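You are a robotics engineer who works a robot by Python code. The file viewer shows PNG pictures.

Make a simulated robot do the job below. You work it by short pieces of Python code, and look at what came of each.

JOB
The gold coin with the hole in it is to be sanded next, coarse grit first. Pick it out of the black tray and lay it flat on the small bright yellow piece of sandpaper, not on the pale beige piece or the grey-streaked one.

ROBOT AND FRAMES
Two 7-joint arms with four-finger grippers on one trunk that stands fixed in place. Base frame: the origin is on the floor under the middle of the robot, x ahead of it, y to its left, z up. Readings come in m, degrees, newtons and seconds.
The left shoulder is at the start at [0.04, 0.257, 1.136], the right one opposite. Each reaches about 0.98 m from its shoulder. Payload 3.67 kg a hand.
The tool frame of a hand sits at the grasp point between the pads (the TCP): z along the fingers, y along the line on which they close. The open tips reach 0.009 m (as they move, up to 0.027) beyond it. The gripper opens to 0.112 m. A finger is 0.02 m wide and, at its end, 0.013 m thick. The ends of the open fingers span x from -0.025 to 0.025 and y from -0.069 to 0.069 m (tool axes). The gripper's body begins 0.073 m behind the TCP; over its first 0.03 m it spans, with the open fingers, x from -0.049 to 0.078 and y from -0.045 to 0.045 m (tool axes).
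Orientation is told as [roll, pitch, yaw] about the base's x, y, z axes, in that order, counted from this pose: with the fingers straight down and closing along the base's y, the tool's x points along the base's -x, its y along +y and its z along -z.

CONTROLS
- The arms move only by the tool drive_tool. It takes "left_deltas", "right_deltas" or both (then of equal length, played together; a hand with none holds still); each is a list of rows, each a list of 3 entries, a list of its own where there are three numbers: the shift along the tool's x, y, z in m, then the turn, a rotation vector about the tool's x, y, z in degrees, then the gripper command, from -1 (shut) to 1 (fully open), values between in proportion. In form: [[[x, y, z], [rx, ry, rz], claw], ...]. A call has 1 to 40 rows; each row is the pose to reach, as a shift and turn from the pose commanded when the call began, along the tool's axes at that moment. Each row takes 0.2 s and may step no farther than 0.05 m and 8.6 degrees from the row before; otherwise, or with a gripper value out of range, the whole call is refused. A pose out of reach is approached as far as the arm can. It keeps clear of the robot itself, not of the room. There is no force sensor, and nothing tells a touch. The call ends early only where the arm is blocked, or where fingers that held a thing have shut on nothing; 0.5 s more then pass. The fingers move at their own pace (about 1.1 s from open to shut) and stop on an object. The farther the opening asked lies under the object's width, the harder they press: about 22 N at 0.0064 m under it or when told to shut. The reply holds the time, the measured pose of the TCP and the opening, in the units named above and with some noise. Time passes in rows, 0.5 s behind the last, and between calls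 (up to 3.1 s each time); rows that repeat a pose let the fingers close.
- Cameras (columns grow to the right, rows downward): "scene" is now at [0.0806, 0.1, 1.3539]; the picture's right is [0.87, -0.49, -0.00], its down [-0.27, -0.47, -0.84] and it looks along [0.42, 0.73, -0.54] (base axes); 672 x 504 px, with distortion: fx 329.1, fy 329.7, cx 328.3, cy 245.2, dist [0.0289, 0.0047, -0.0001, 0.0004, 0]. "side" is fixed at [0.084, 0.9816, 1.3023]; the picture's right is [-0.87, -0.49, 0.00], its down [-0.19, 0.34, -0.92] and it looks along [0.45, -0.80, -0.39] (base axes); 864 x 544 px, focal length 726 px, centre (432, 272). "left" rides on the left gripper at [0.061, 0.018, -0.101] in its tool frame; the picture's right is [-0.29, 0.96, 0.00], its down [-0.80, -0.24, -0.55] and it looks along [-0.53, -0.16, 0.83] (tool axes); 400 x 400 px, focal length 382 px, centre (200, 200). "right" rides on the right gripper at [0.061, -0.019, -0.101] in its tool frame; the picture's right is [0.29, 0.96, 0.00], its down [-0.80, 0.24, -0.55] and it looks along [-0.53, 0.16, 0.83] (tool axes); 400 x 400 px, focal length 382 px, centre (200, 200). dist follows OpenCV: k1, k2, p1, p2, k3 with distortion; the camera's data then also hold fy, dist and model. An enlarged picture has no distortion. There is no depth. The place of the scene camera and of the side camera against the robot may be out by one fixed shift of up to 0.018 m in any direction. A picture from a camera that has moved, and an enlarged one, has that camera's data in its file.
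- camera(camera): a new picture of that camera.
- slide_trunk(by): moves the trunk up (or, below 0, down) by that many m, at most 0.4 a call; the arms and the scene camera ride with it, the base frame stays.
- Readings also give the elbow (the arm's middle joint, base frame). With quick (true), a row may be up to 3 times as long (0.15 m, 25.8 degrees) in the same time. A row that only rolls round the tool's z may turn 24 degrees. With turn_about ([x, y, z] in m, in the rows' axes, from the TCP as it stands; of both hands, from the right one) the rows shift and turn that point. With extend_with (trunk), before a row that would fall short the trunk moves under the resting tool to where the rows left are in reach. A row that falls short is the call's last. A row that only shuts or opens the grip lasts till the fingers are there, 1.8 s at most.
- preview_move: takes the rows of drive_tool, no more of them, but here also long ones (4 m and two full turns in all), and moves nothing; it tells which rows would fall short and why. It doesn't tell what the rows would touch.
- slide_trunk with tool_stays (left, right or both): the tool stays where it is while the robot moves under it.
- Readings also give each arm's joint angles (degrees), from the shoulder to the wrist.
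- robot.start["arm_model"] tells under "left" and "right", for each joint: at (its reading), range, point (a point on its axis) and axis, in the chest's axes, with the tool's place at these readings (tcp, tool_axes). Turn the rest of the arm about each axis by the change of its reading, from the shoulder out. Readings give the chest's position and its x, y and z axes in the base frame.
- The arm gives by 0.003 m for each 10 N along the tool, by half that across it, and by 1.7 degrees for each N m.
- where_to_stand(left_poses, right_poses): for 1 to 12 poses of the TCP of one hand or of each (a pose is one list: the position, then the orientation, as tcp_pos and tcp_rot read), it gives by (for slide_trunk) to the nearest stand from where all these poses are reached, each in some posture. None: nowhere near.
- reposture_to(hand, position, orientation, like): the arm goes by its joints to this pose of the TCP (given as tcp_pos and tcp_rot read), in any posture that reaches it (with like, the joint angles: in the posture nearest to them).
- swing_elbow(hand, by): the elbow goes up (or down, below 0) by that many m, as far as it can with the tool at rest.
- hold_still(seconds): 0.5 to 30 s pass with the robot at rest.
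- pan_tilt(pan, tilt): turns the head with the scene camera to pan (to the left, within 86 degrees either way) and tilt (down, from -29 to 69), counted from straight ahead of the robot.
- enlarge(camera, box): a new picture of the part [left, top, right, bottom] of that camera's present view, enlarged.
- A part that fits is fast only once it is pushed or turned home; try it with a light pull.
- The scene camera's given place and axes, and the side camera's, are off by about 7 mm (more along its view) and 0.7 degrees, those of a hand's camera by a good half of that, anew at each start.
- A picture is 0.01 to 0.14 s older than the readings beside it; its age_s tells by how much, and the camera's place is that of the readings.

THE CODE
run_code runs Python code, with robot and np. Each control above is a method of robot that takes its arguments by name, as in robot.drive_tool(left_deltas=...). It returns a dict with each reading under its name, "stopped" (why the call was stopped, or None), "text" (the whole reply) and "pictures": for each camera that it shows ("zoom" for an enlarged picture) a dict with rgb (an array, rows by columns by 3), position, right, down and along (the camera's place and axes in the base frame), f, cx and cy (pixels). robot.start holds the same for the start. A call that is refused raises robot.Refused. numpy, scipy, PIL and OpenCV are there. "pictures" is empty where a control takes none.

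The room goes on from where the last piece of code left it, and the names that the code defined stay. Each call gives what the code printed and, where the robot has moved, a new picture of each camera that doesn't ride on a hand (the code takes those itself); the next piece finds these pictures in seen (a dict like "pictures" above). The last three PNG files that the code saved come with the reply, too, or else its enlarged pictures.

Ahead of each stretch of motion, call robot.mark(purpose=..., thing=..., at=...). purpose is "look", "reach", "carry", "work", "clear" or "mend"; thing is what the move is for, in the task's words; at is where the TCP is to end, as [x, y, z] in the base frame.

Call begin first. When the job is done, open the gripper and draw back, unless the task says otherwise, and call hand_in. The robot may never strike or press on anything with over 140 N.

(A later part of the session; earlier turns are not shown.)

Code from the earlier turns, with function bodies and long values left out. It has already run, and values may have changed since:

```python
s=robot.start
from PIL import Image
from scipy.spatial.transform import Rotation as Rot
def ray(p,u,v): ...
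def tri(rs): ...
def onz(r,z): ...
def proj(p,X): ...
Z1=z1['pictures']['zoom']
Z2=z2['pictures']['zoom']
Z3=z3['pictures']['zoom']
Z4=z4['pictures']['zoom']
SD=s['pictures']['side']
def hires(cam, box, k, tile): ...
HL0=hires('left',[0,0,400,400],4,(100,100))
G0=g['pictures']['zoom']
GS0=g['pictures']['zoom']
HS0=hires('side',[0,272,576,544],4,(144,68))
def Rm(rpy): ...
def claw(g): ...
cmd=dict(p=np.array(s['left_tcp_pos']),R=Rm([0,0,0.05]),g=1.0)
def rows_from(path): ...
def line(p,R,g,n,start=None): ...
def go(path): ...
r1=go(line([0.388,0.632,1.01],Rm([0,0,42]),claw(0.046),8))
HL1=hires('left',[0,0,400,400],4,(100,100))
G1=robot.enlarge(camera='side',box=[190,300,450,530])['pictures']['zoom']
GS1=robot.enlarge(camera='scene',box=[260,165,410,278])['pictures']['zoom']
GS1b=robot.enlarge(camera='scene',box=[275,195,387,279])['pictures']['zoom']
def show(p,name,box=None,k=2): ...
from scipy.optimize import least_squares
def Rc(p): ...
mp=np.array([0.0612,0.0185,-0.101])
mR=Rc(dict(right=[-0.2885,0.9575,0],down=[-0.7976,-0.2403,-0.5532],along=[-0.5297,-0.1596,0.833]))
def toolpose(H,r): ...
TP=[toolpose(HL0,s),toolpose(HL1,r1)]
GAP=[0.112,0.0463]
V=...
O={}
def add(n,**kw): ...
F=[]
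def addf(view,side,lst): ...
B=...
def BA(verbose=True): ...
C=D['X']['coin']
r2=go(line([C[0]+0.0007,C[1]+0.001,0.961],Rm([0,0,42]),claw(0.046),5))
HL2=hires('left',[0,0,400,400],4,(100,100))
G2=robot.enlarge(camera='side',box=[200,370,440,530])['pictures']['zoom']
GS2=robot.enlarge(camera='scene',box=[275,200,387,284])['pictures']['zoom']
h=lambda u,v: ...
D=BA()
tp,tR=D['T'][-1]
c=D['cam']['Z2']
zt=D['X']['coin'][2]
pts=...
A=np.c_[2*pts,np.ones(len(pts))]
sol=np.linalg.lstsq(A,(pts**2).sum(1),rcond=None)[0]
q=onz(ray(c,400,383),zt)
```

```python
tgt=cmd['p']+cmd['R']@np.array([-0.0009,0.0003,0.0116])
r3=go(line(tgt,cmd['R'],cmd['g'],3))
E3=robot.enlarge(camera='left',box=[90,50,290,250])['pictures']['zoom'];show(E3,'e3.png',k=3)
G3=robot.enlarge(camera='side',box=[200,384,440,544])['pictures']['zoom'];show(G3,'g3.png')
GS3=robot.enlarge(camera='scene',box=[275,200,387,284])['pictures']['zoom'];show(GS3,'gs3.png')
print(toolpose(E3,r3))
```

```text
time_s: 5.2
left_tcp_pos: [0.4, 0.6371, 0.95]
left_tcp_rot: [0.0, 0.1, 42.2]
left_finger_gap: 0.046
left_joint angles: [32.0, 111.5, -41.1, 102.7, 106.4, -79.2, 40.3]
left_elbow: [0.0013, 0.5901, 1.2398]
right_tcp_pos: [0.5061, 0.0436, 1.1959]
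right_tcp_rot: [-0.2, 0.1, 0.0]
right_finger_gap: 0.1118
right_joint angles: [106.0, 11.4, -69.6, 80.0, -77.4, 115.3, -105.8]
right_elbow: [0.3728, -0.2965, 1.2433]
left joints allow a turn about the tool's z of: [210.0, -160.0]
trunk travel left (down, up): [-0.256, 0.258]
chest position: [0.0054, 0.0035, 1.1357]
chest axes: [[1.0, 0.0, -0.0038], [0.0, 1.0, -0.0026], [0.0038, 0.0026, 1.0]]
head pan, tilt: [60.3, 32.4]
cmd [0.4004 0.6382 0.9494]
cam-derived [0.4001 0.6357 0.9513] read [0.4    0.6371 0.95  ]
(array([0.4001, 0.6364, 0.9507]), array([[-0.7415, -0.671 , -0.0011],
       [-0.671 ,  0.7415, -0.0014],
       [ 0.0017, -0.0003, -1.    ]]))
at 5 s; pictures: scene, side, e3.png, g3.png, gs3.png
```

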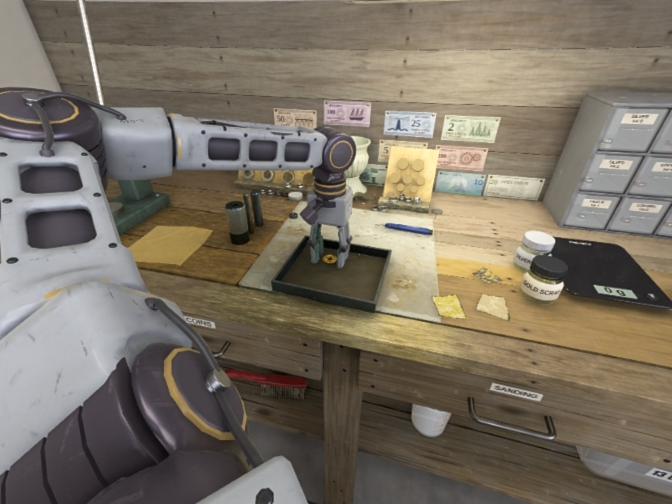

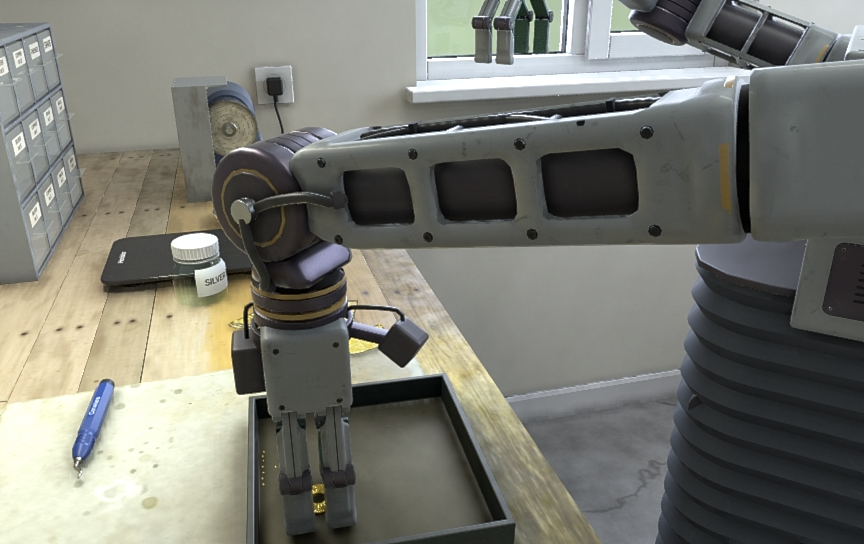

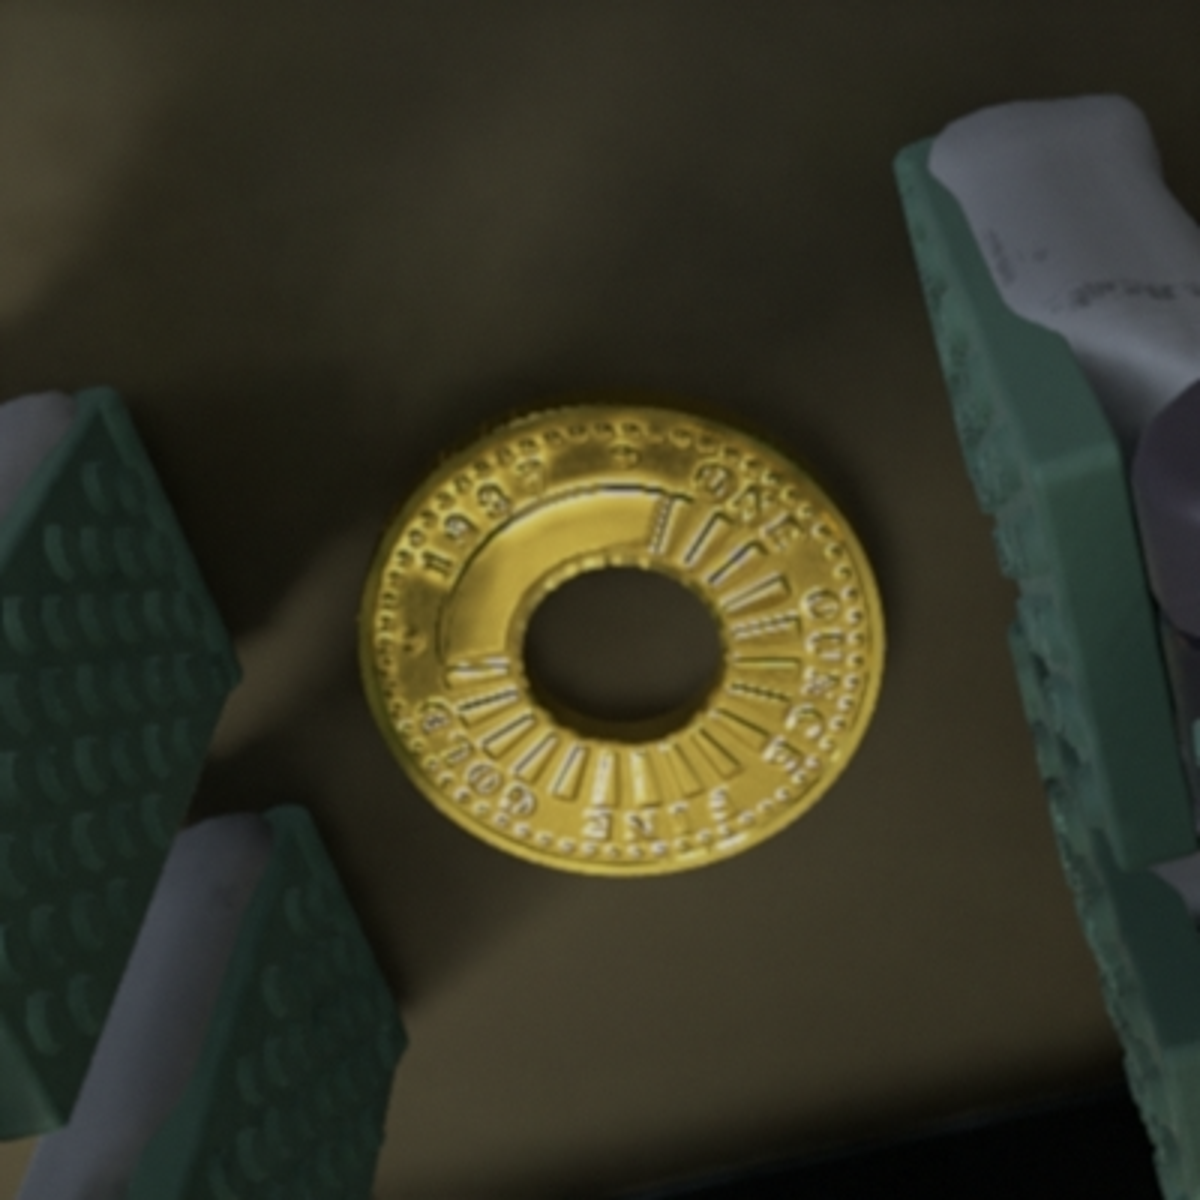

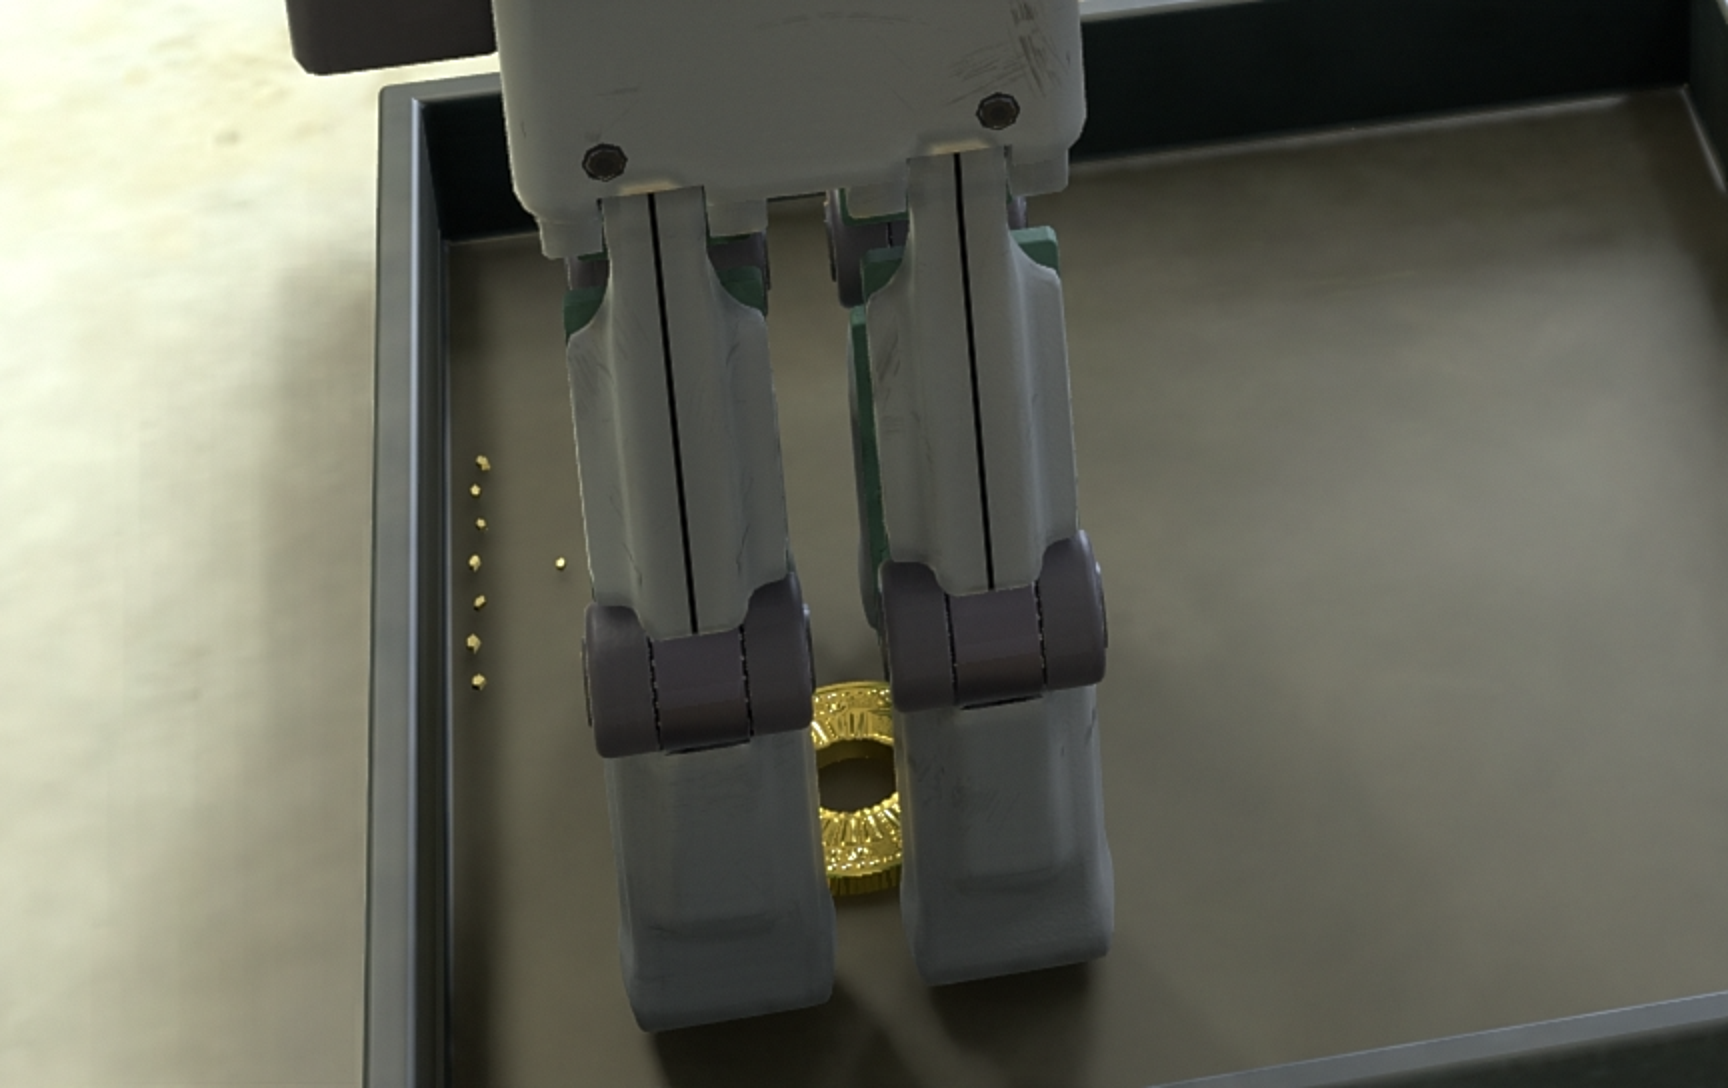

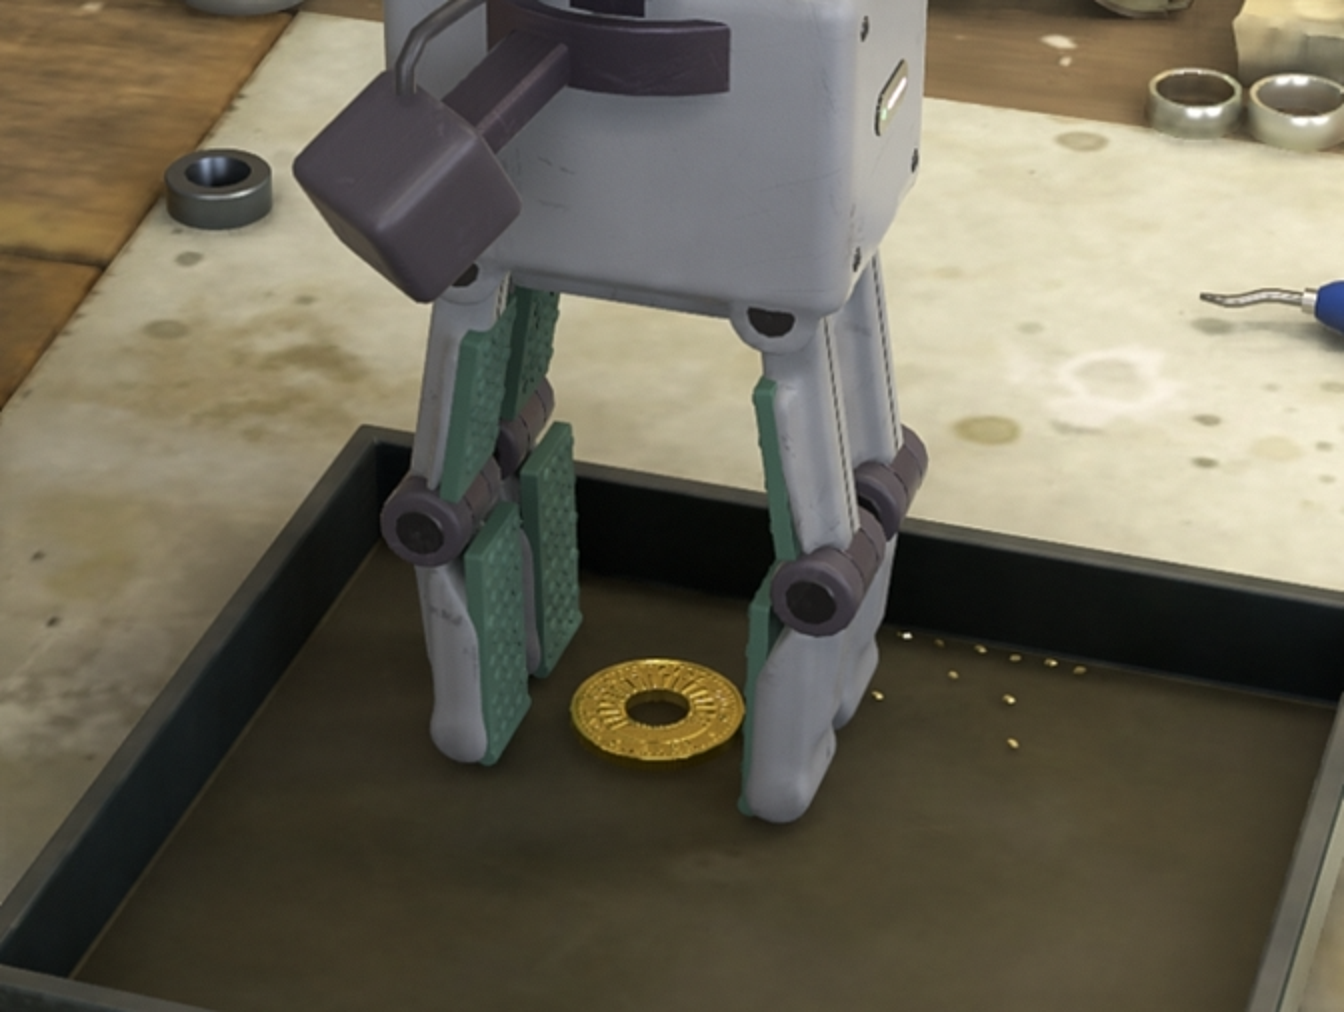

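```python
r4=go([(cmd['p'],cmd['R'],claw(g)) for g in (0.035,0.025)])
E4=robot.enlarge(camera='left',box=[120,80,270,230])['pictures']['zoom'];show(E4,'e4.png',k=3)
G4=robot.enlarge(camera='side',box=[200,384,440,544])['pictures']['zoom'];show(G4,'g4.png')
GS4=robot.enlarge(camera='scene',box=[275,200,387,284])['pictures']['zoom'];show(GS4,'gs4.png')
print(toolpose(E4,r4))
```

```text
time_s: 6.4
left_tcp_pos: [0.3997, 0.6369, 0.9504]
left_tcp_rot: [0.2, 0.0, 42.2]
left_finger_gap: 0.0304
left_joint angles: [32.0, 111.7, -41.2, 102.9, 106.2, -79.1, 40.5]
left_elbow: [0.0011, 0.5931, 1.2421]
right_tcp_pos: [0.5062, 0.0436, 1.1959]
right_tcp_rot: [-0.2, 0.1, 0.0]
right_finger_gap: 0.1118
right_joint angles: [106.0, 11.4, -69.6, 80.0, -77.4, 115.3, -105.8]
right_elbow: [0.3728, -0.2965, 1.2433]
left joints allow a turn about the tool's z of: [210.0, -160.0]
trunk travel left (down, up): [-0.256, 0.258]
chest position: [0.0054, 0.0035, 1.1357]
chest axes: [[1.0, 0.0, -0.0038], [0.0, 1.0, -0.0026], [0.0038, 0.0026, 1.0]]
head pan, tilt: [60.3, 32.4]
cmd [0.4004 0.6382 0.9494]
cam-derived [0.3986 0.6382 0.9504] read [0.3997 0.6369 0.9504]
(array([0.3992, 0.6375, 0.9504]), array([[-0.7413, -0.6712, -0.0019],
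       [-0.6712,  0.7413,  0.0024],
       [-0.0002,  0.0031, -1.    ]]))
at 6 s; pictures: scene, side, e4.png, g4.png, gs4.png
```

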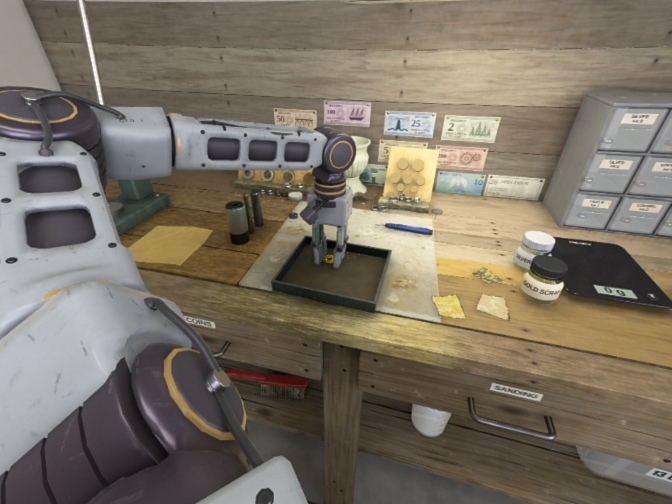

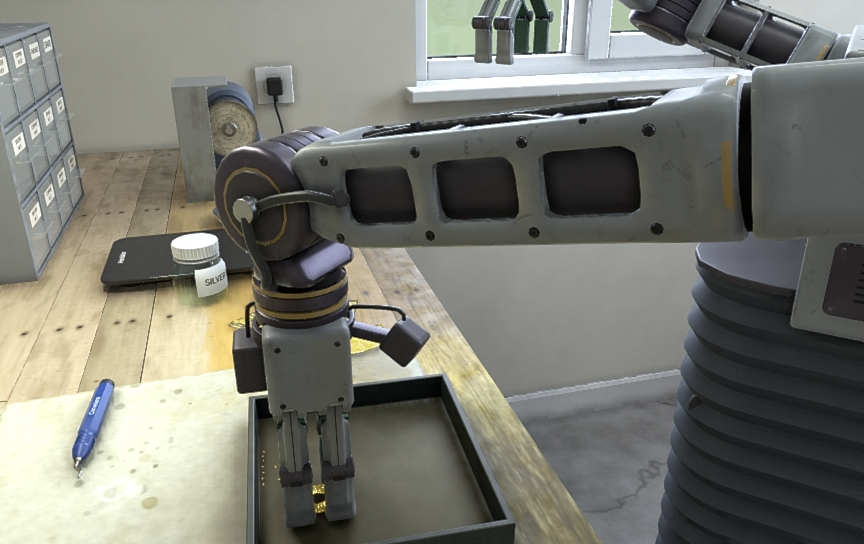

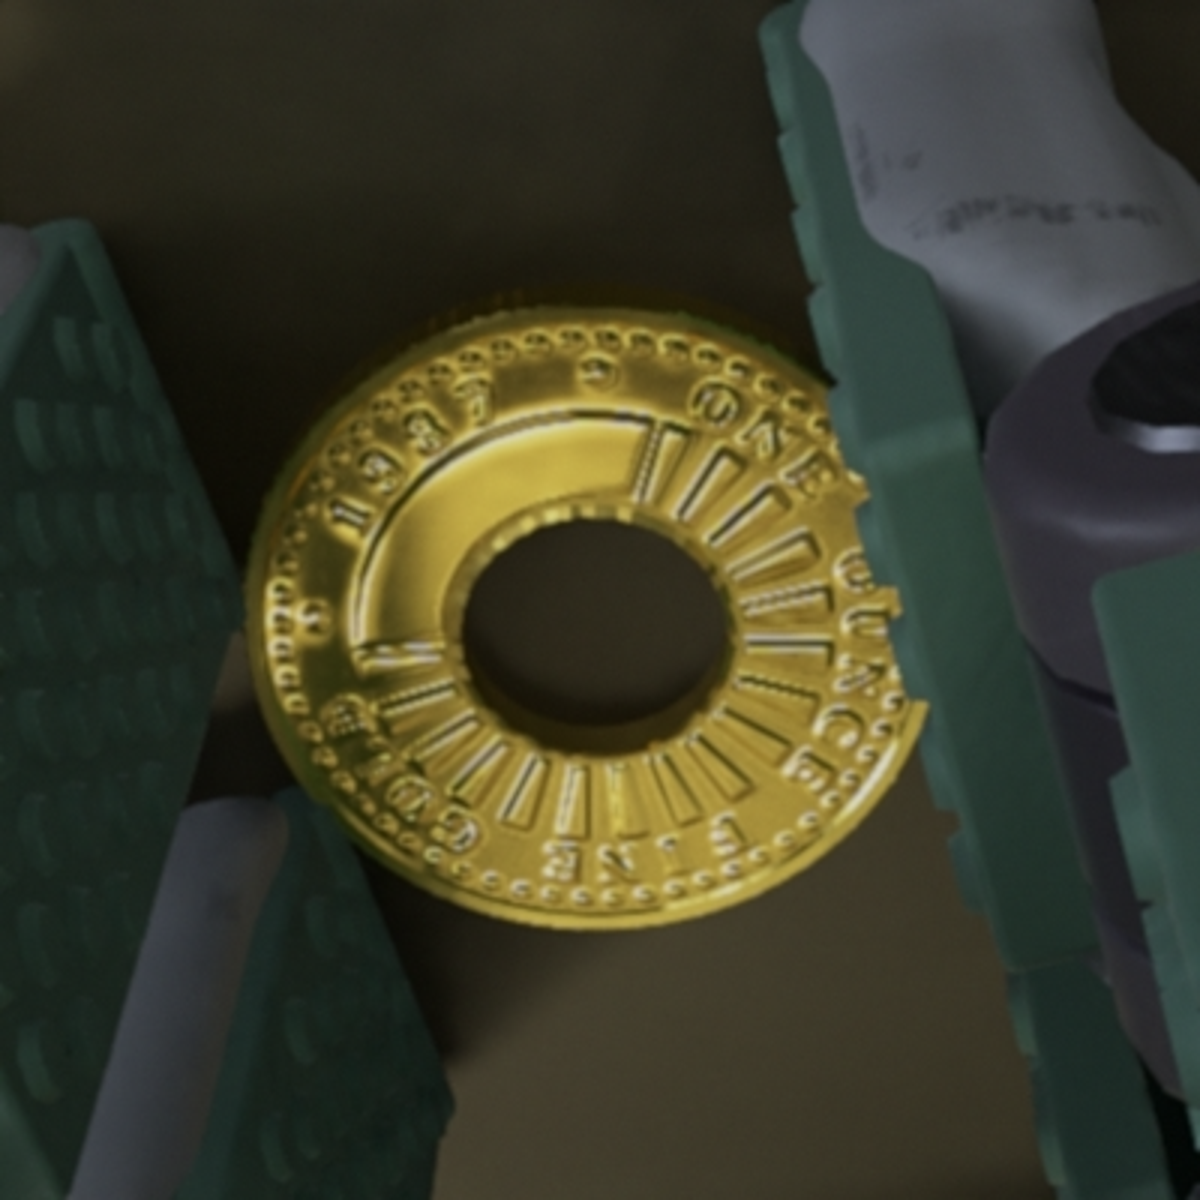

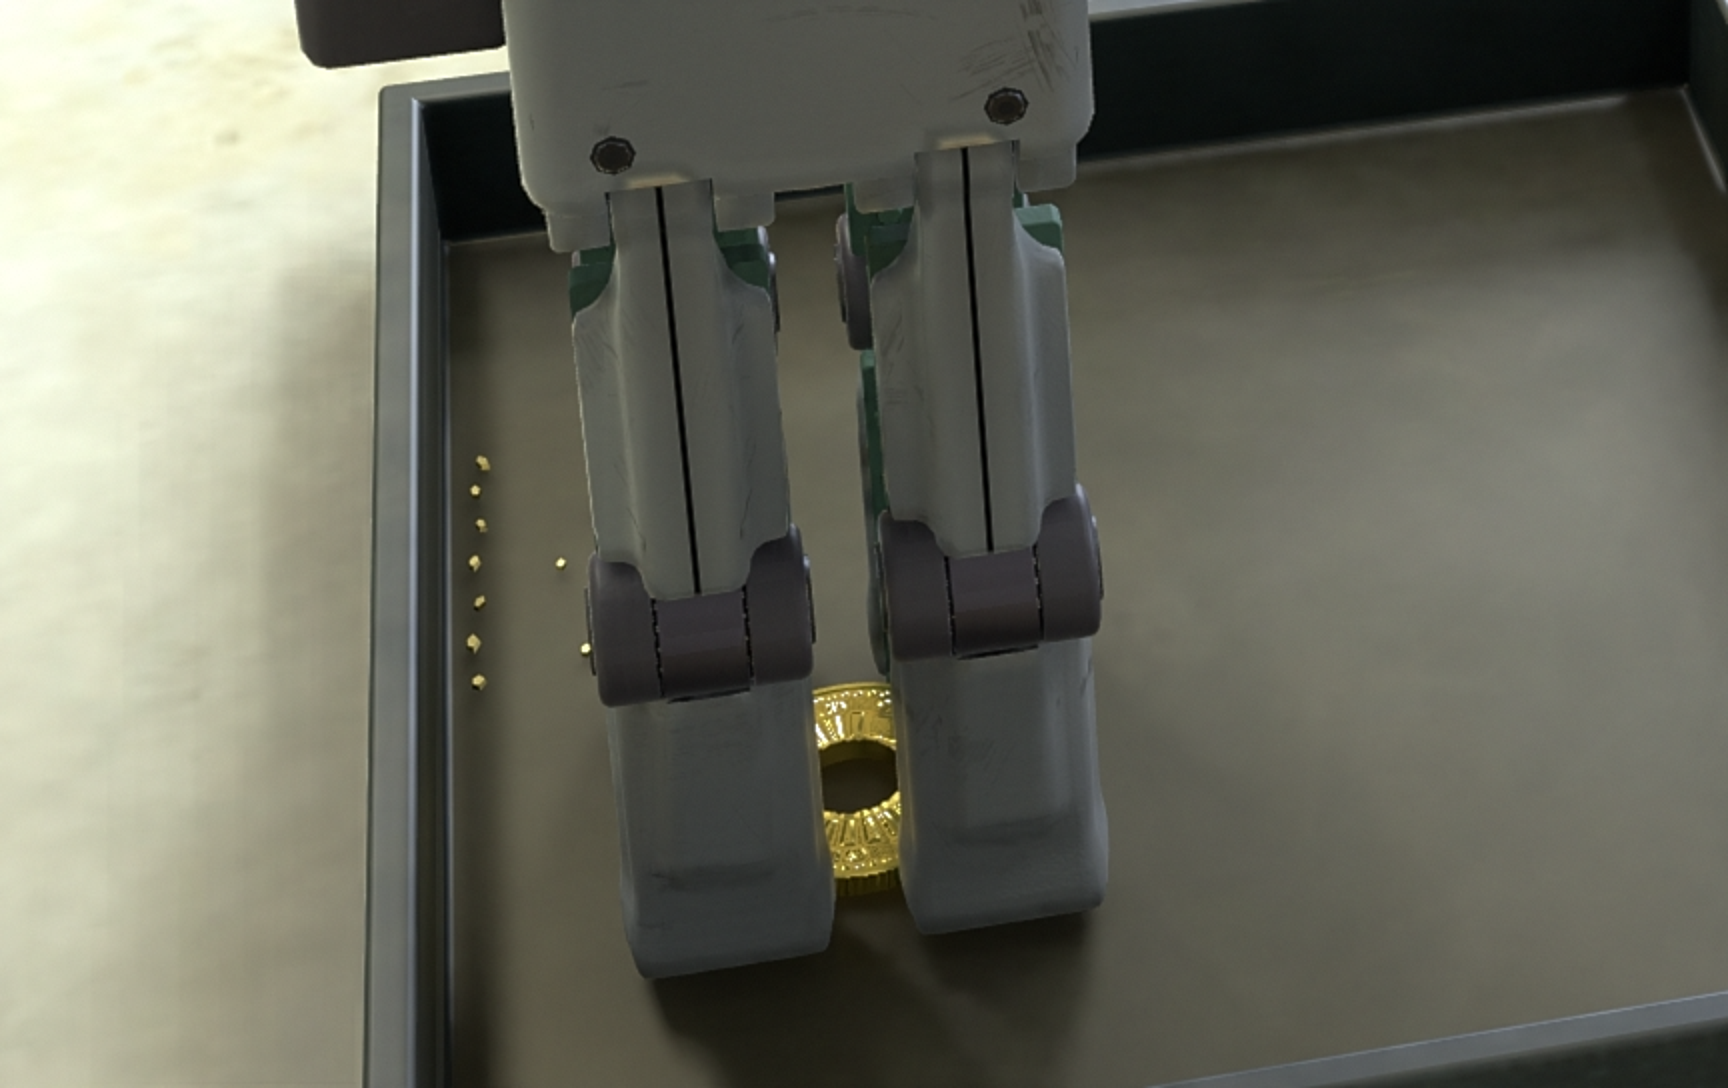

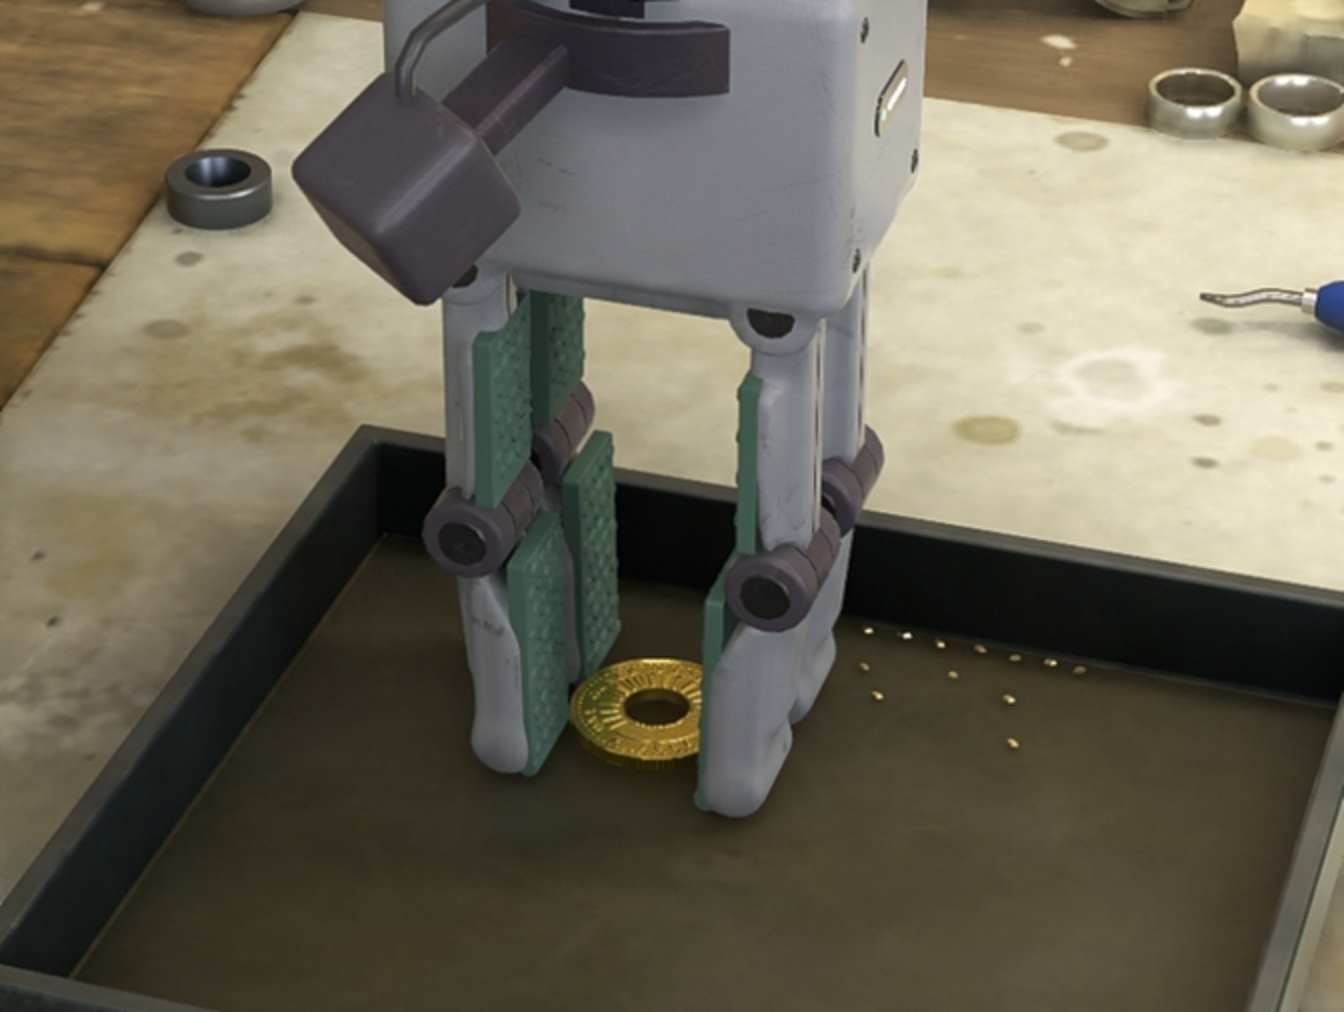

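```python
Y=np.mean([D['X'][k] for k in('y_a','y_b','y_c','y_d')],0);print(Y)
robot.mark(purpose='carry',thing='gold coin with the hole',at=[float(Y[0]),float(Y[1]),0.948])
r5=go(line(cmd['p']+[0.002,-0.004,0.042],cmd['R'],cmd['g'],4))
E5=robot.enlarge(camera='left',box=[120,80,270,230])['pictures']['zoom'];show(E5,'e5.png',k=3)
GS5=robot.enlarge(camera='scene',box=[275,200,387,284])['pictures']['zoom'];show(GS5,'gs5.png')
```

```text
[0.5192 0.3997 0.9221]
time_s: 7.6
left_tcp_pos: [0.4008, 0.6328, 0.9932]
left_tcp_rot: [0.2, -0.1, 42.2]
left_finger_gap: 0.0304
left_joint angles: [33.1, 112.3, -36.8, 102.4, 107.6, -84.4, 40.8]
left_elbow: [-0.0003, 0.5896, 1.2456]
right_tcp_pos: [0.5061, 0.0435, 1.1959]
right_tcp_rot: [-0.2, 0.1, 0.0]
right_finger_gap: 0.1118
right_joint angles: [106.0, 11.4, -69.6, 80.0, -77.4, 115.3, -105.8]
right_elbow: [0.3728, -0.2965, 1.2433]
left joints allow a turn about the tool's z of: [210.0, -150.0]
trunk travel left (down, up): [-0.256, 0.258]
chest position: [0.0053, 0.0035, 1.1357]
chest axes: [[1.0, 0.0, -0.0037], [0.0, 1.0, -0.0026], [0.0037, 0.0026, 1.0]]
head pan, tilt: [60.3, 32.4]
cmd [0.4024 0.6342 0.9914]
at 8 s; pictures: scene, side, e5.png, gs5.png
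```

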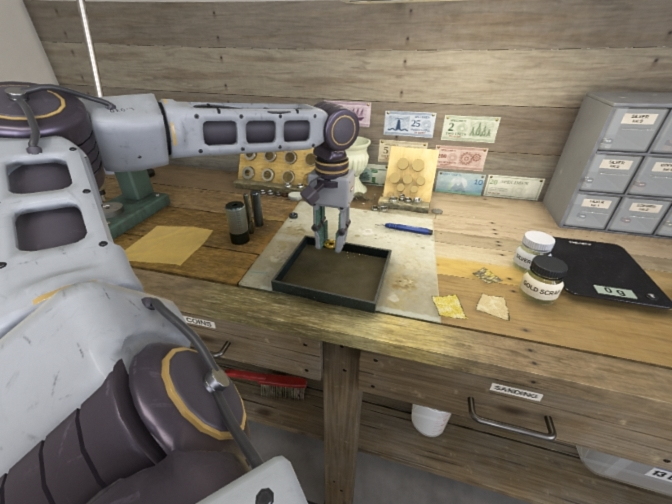

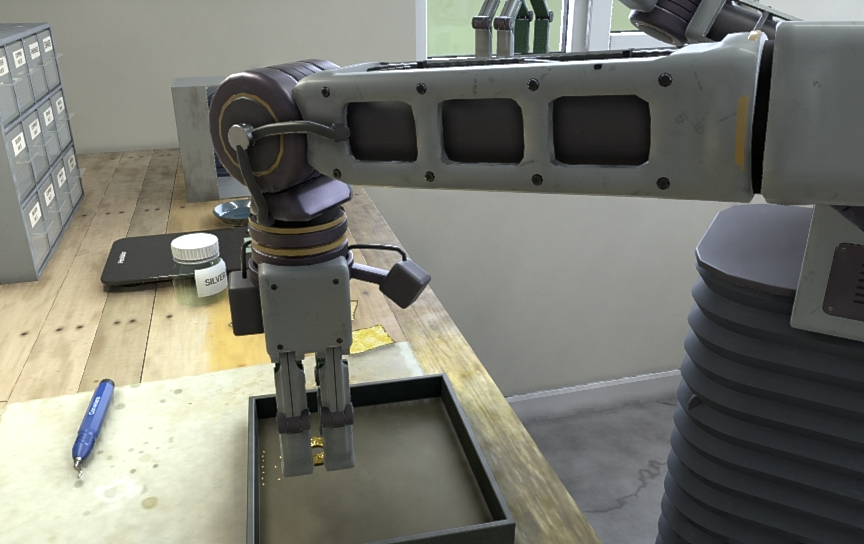

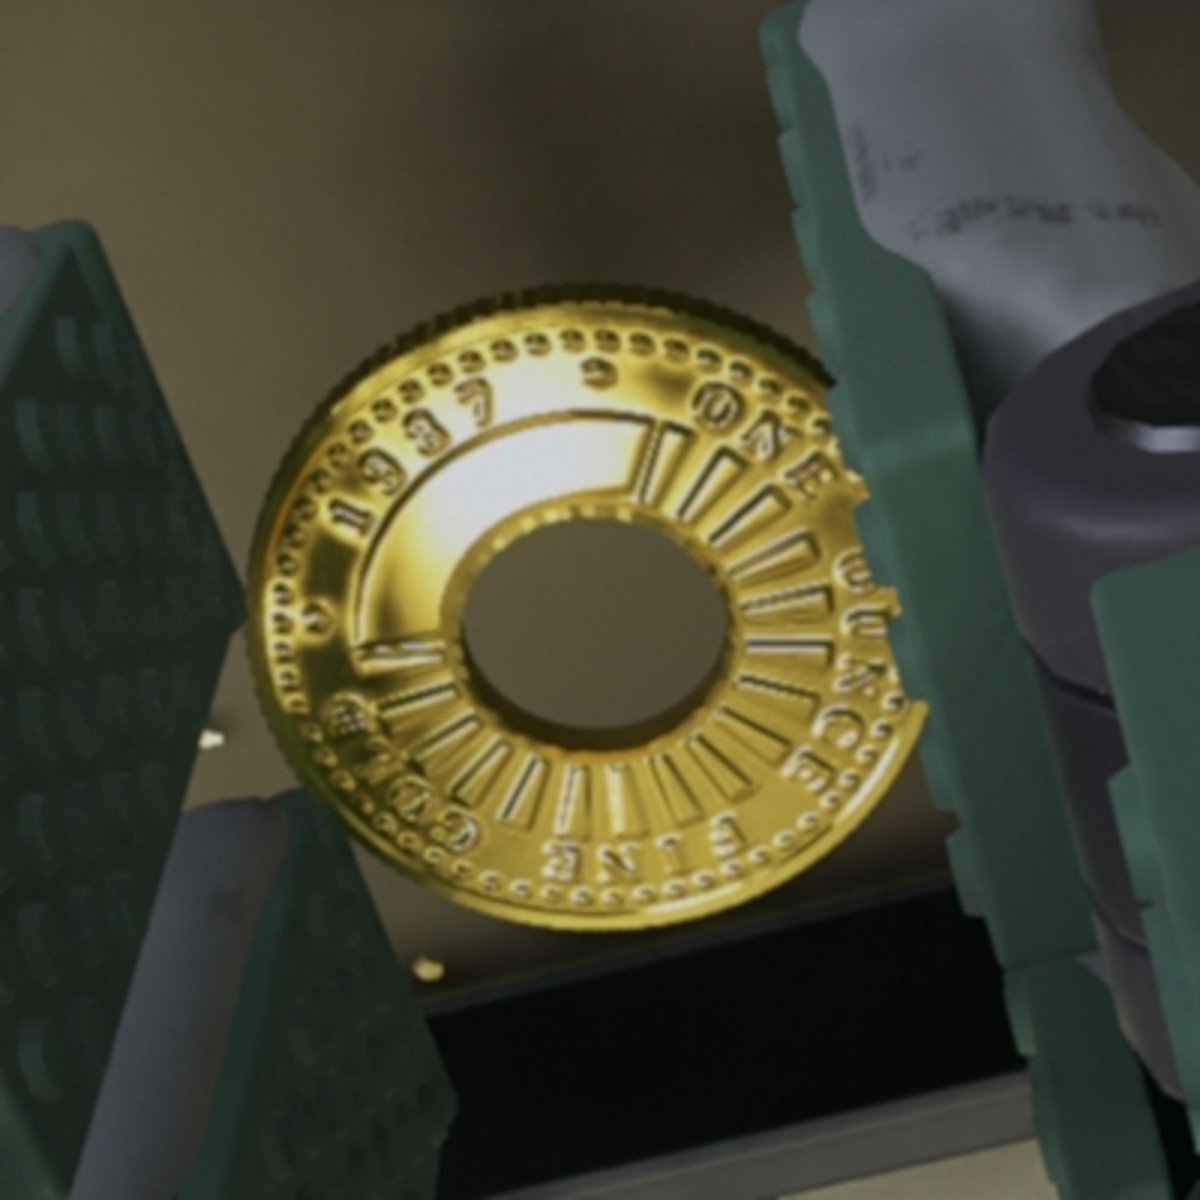

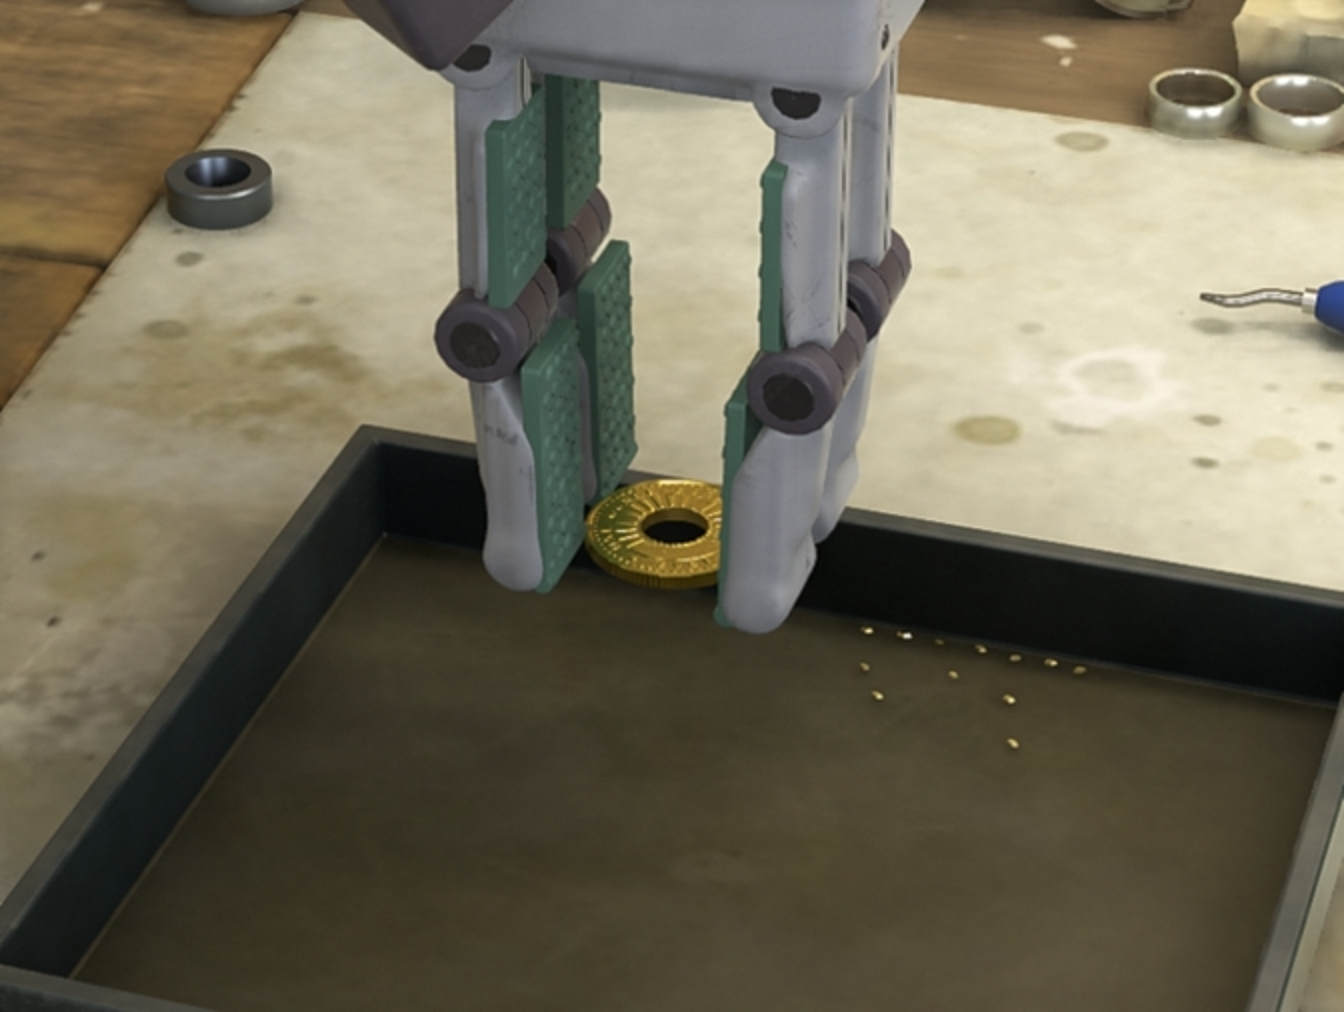

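```python
p0=cmd['p'].copy();p3=np.array([Y[0]+0.001,Y[1]+0.001,0.959])
p1=p0+0.3*(p3-p0);p1[2]=1.003
p2=p3+0.05*(p0-p3);p2[2]=1.015
path=[]
for i in range(1,13):
    t=i/12;a=t*t*(3-2*t)
    path.append(((1-a)**3*p0+3*a*(1-a)**2*p1+3*a*a*(1-a)*p2+a**3*p3,cmd['R'],cmd['g']))
pp=np.array([p0]+[q[0] for q in path]);print(pp,np.linalg.norm(np.diff(pp,axis=0),axis=1).max())
pv=robot.preview_move(left_deltas=rows_from(path))['text'];print(pv)
assert 'every row' in pv
r6=go(path)
HL6=hires('left',[0,0,400,400],4,(100,100));Image.fromarray(HL6['rgb']).save('hl6.png')
G6=robot.enlarge(camera='side',box=[255,235,475,374])['pictures']['zoom'];show(G6,'g6.png')
GS6=robot.enlarge(camera='scene',box=[400,242,520,332])['pictures']['zoom'];show(GS6,'gs6.png')
print(toolpose(HL6,r6))
```

```text
[[0.4024 0.6342 0.9914]
 [0.4046 0.63   0.9921]
 [0.4109 0.6174 0.994 ]
 [0.4216 0.5962 0.9966]
 [0.4363 0.5671 0.9993]
 [0.4538 0.5322 1.001 ]
 [0.4723 0.4955 1.0005]
 [0.4895 0.4615 0.997 ]
 [0.5033 0.4341 0.99  ]
 [0.5127 0.4156 0.9805]
 [0.5177 0.4055 0.9704]
 [0.5197 0.4015 0.9622]
 [0.5202 0.4007 0.959 ]] 0.04111199020011969
every row is in reach
time_s: 11.5
left_tcp_pos: [0.5177, 0.4005, 0.9609]
left_tcp_rot: [0.2, -0.1, 42.2]
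left_finger_gap: 0.0304
left_joint angles: [52.5, 68.0, -39.2, 107.8, 81.2, -108.4, 74.5]
left_elbow: [0.1749, 0.5713, 1.0662]
right_tcp_pos: [0.5057, 0.0445, 1.1966]
right_tcp_rot: [-0.2, 0.1, 0.0]
right_finger_gap: 0.1118
right_joint angles: [106.0, 11.3, -69.6, 80.0, -77.4, 115.2, -105.6]
right_elbow: [0.3774, -0.2946, 1.2443]
left joints allow a turn about the tool's z of: [240.0, -100.0]
trunk travel left (down, up): [-0.256, 0.258]
chest position: [0.0056, 0.002, 1.1365]
chest axes: [[1.0, 0.0, -0.0046], [0.0, 1.0, -0.0019], [0.0046, 0.0019, 1.0]]
head pan, tilt: [60.3, 32.4]
cmd [0.5202 0.4007 0.959 ]
cam-derived [0.5188 0.3989 0.9609] read [0.5177 0.4005 0.9609]
(array([0.5182, 0.3997, 0.9609]), array([[-0.7415, -0.6709, -0.0008],
       [-0.6709,  0.7415,  0.003 ],
       [-0.0014,  0.0028, -1.    ]]))
at 11 s; pictures: scene, side, hl6.png, g6.png, gs6.png
```

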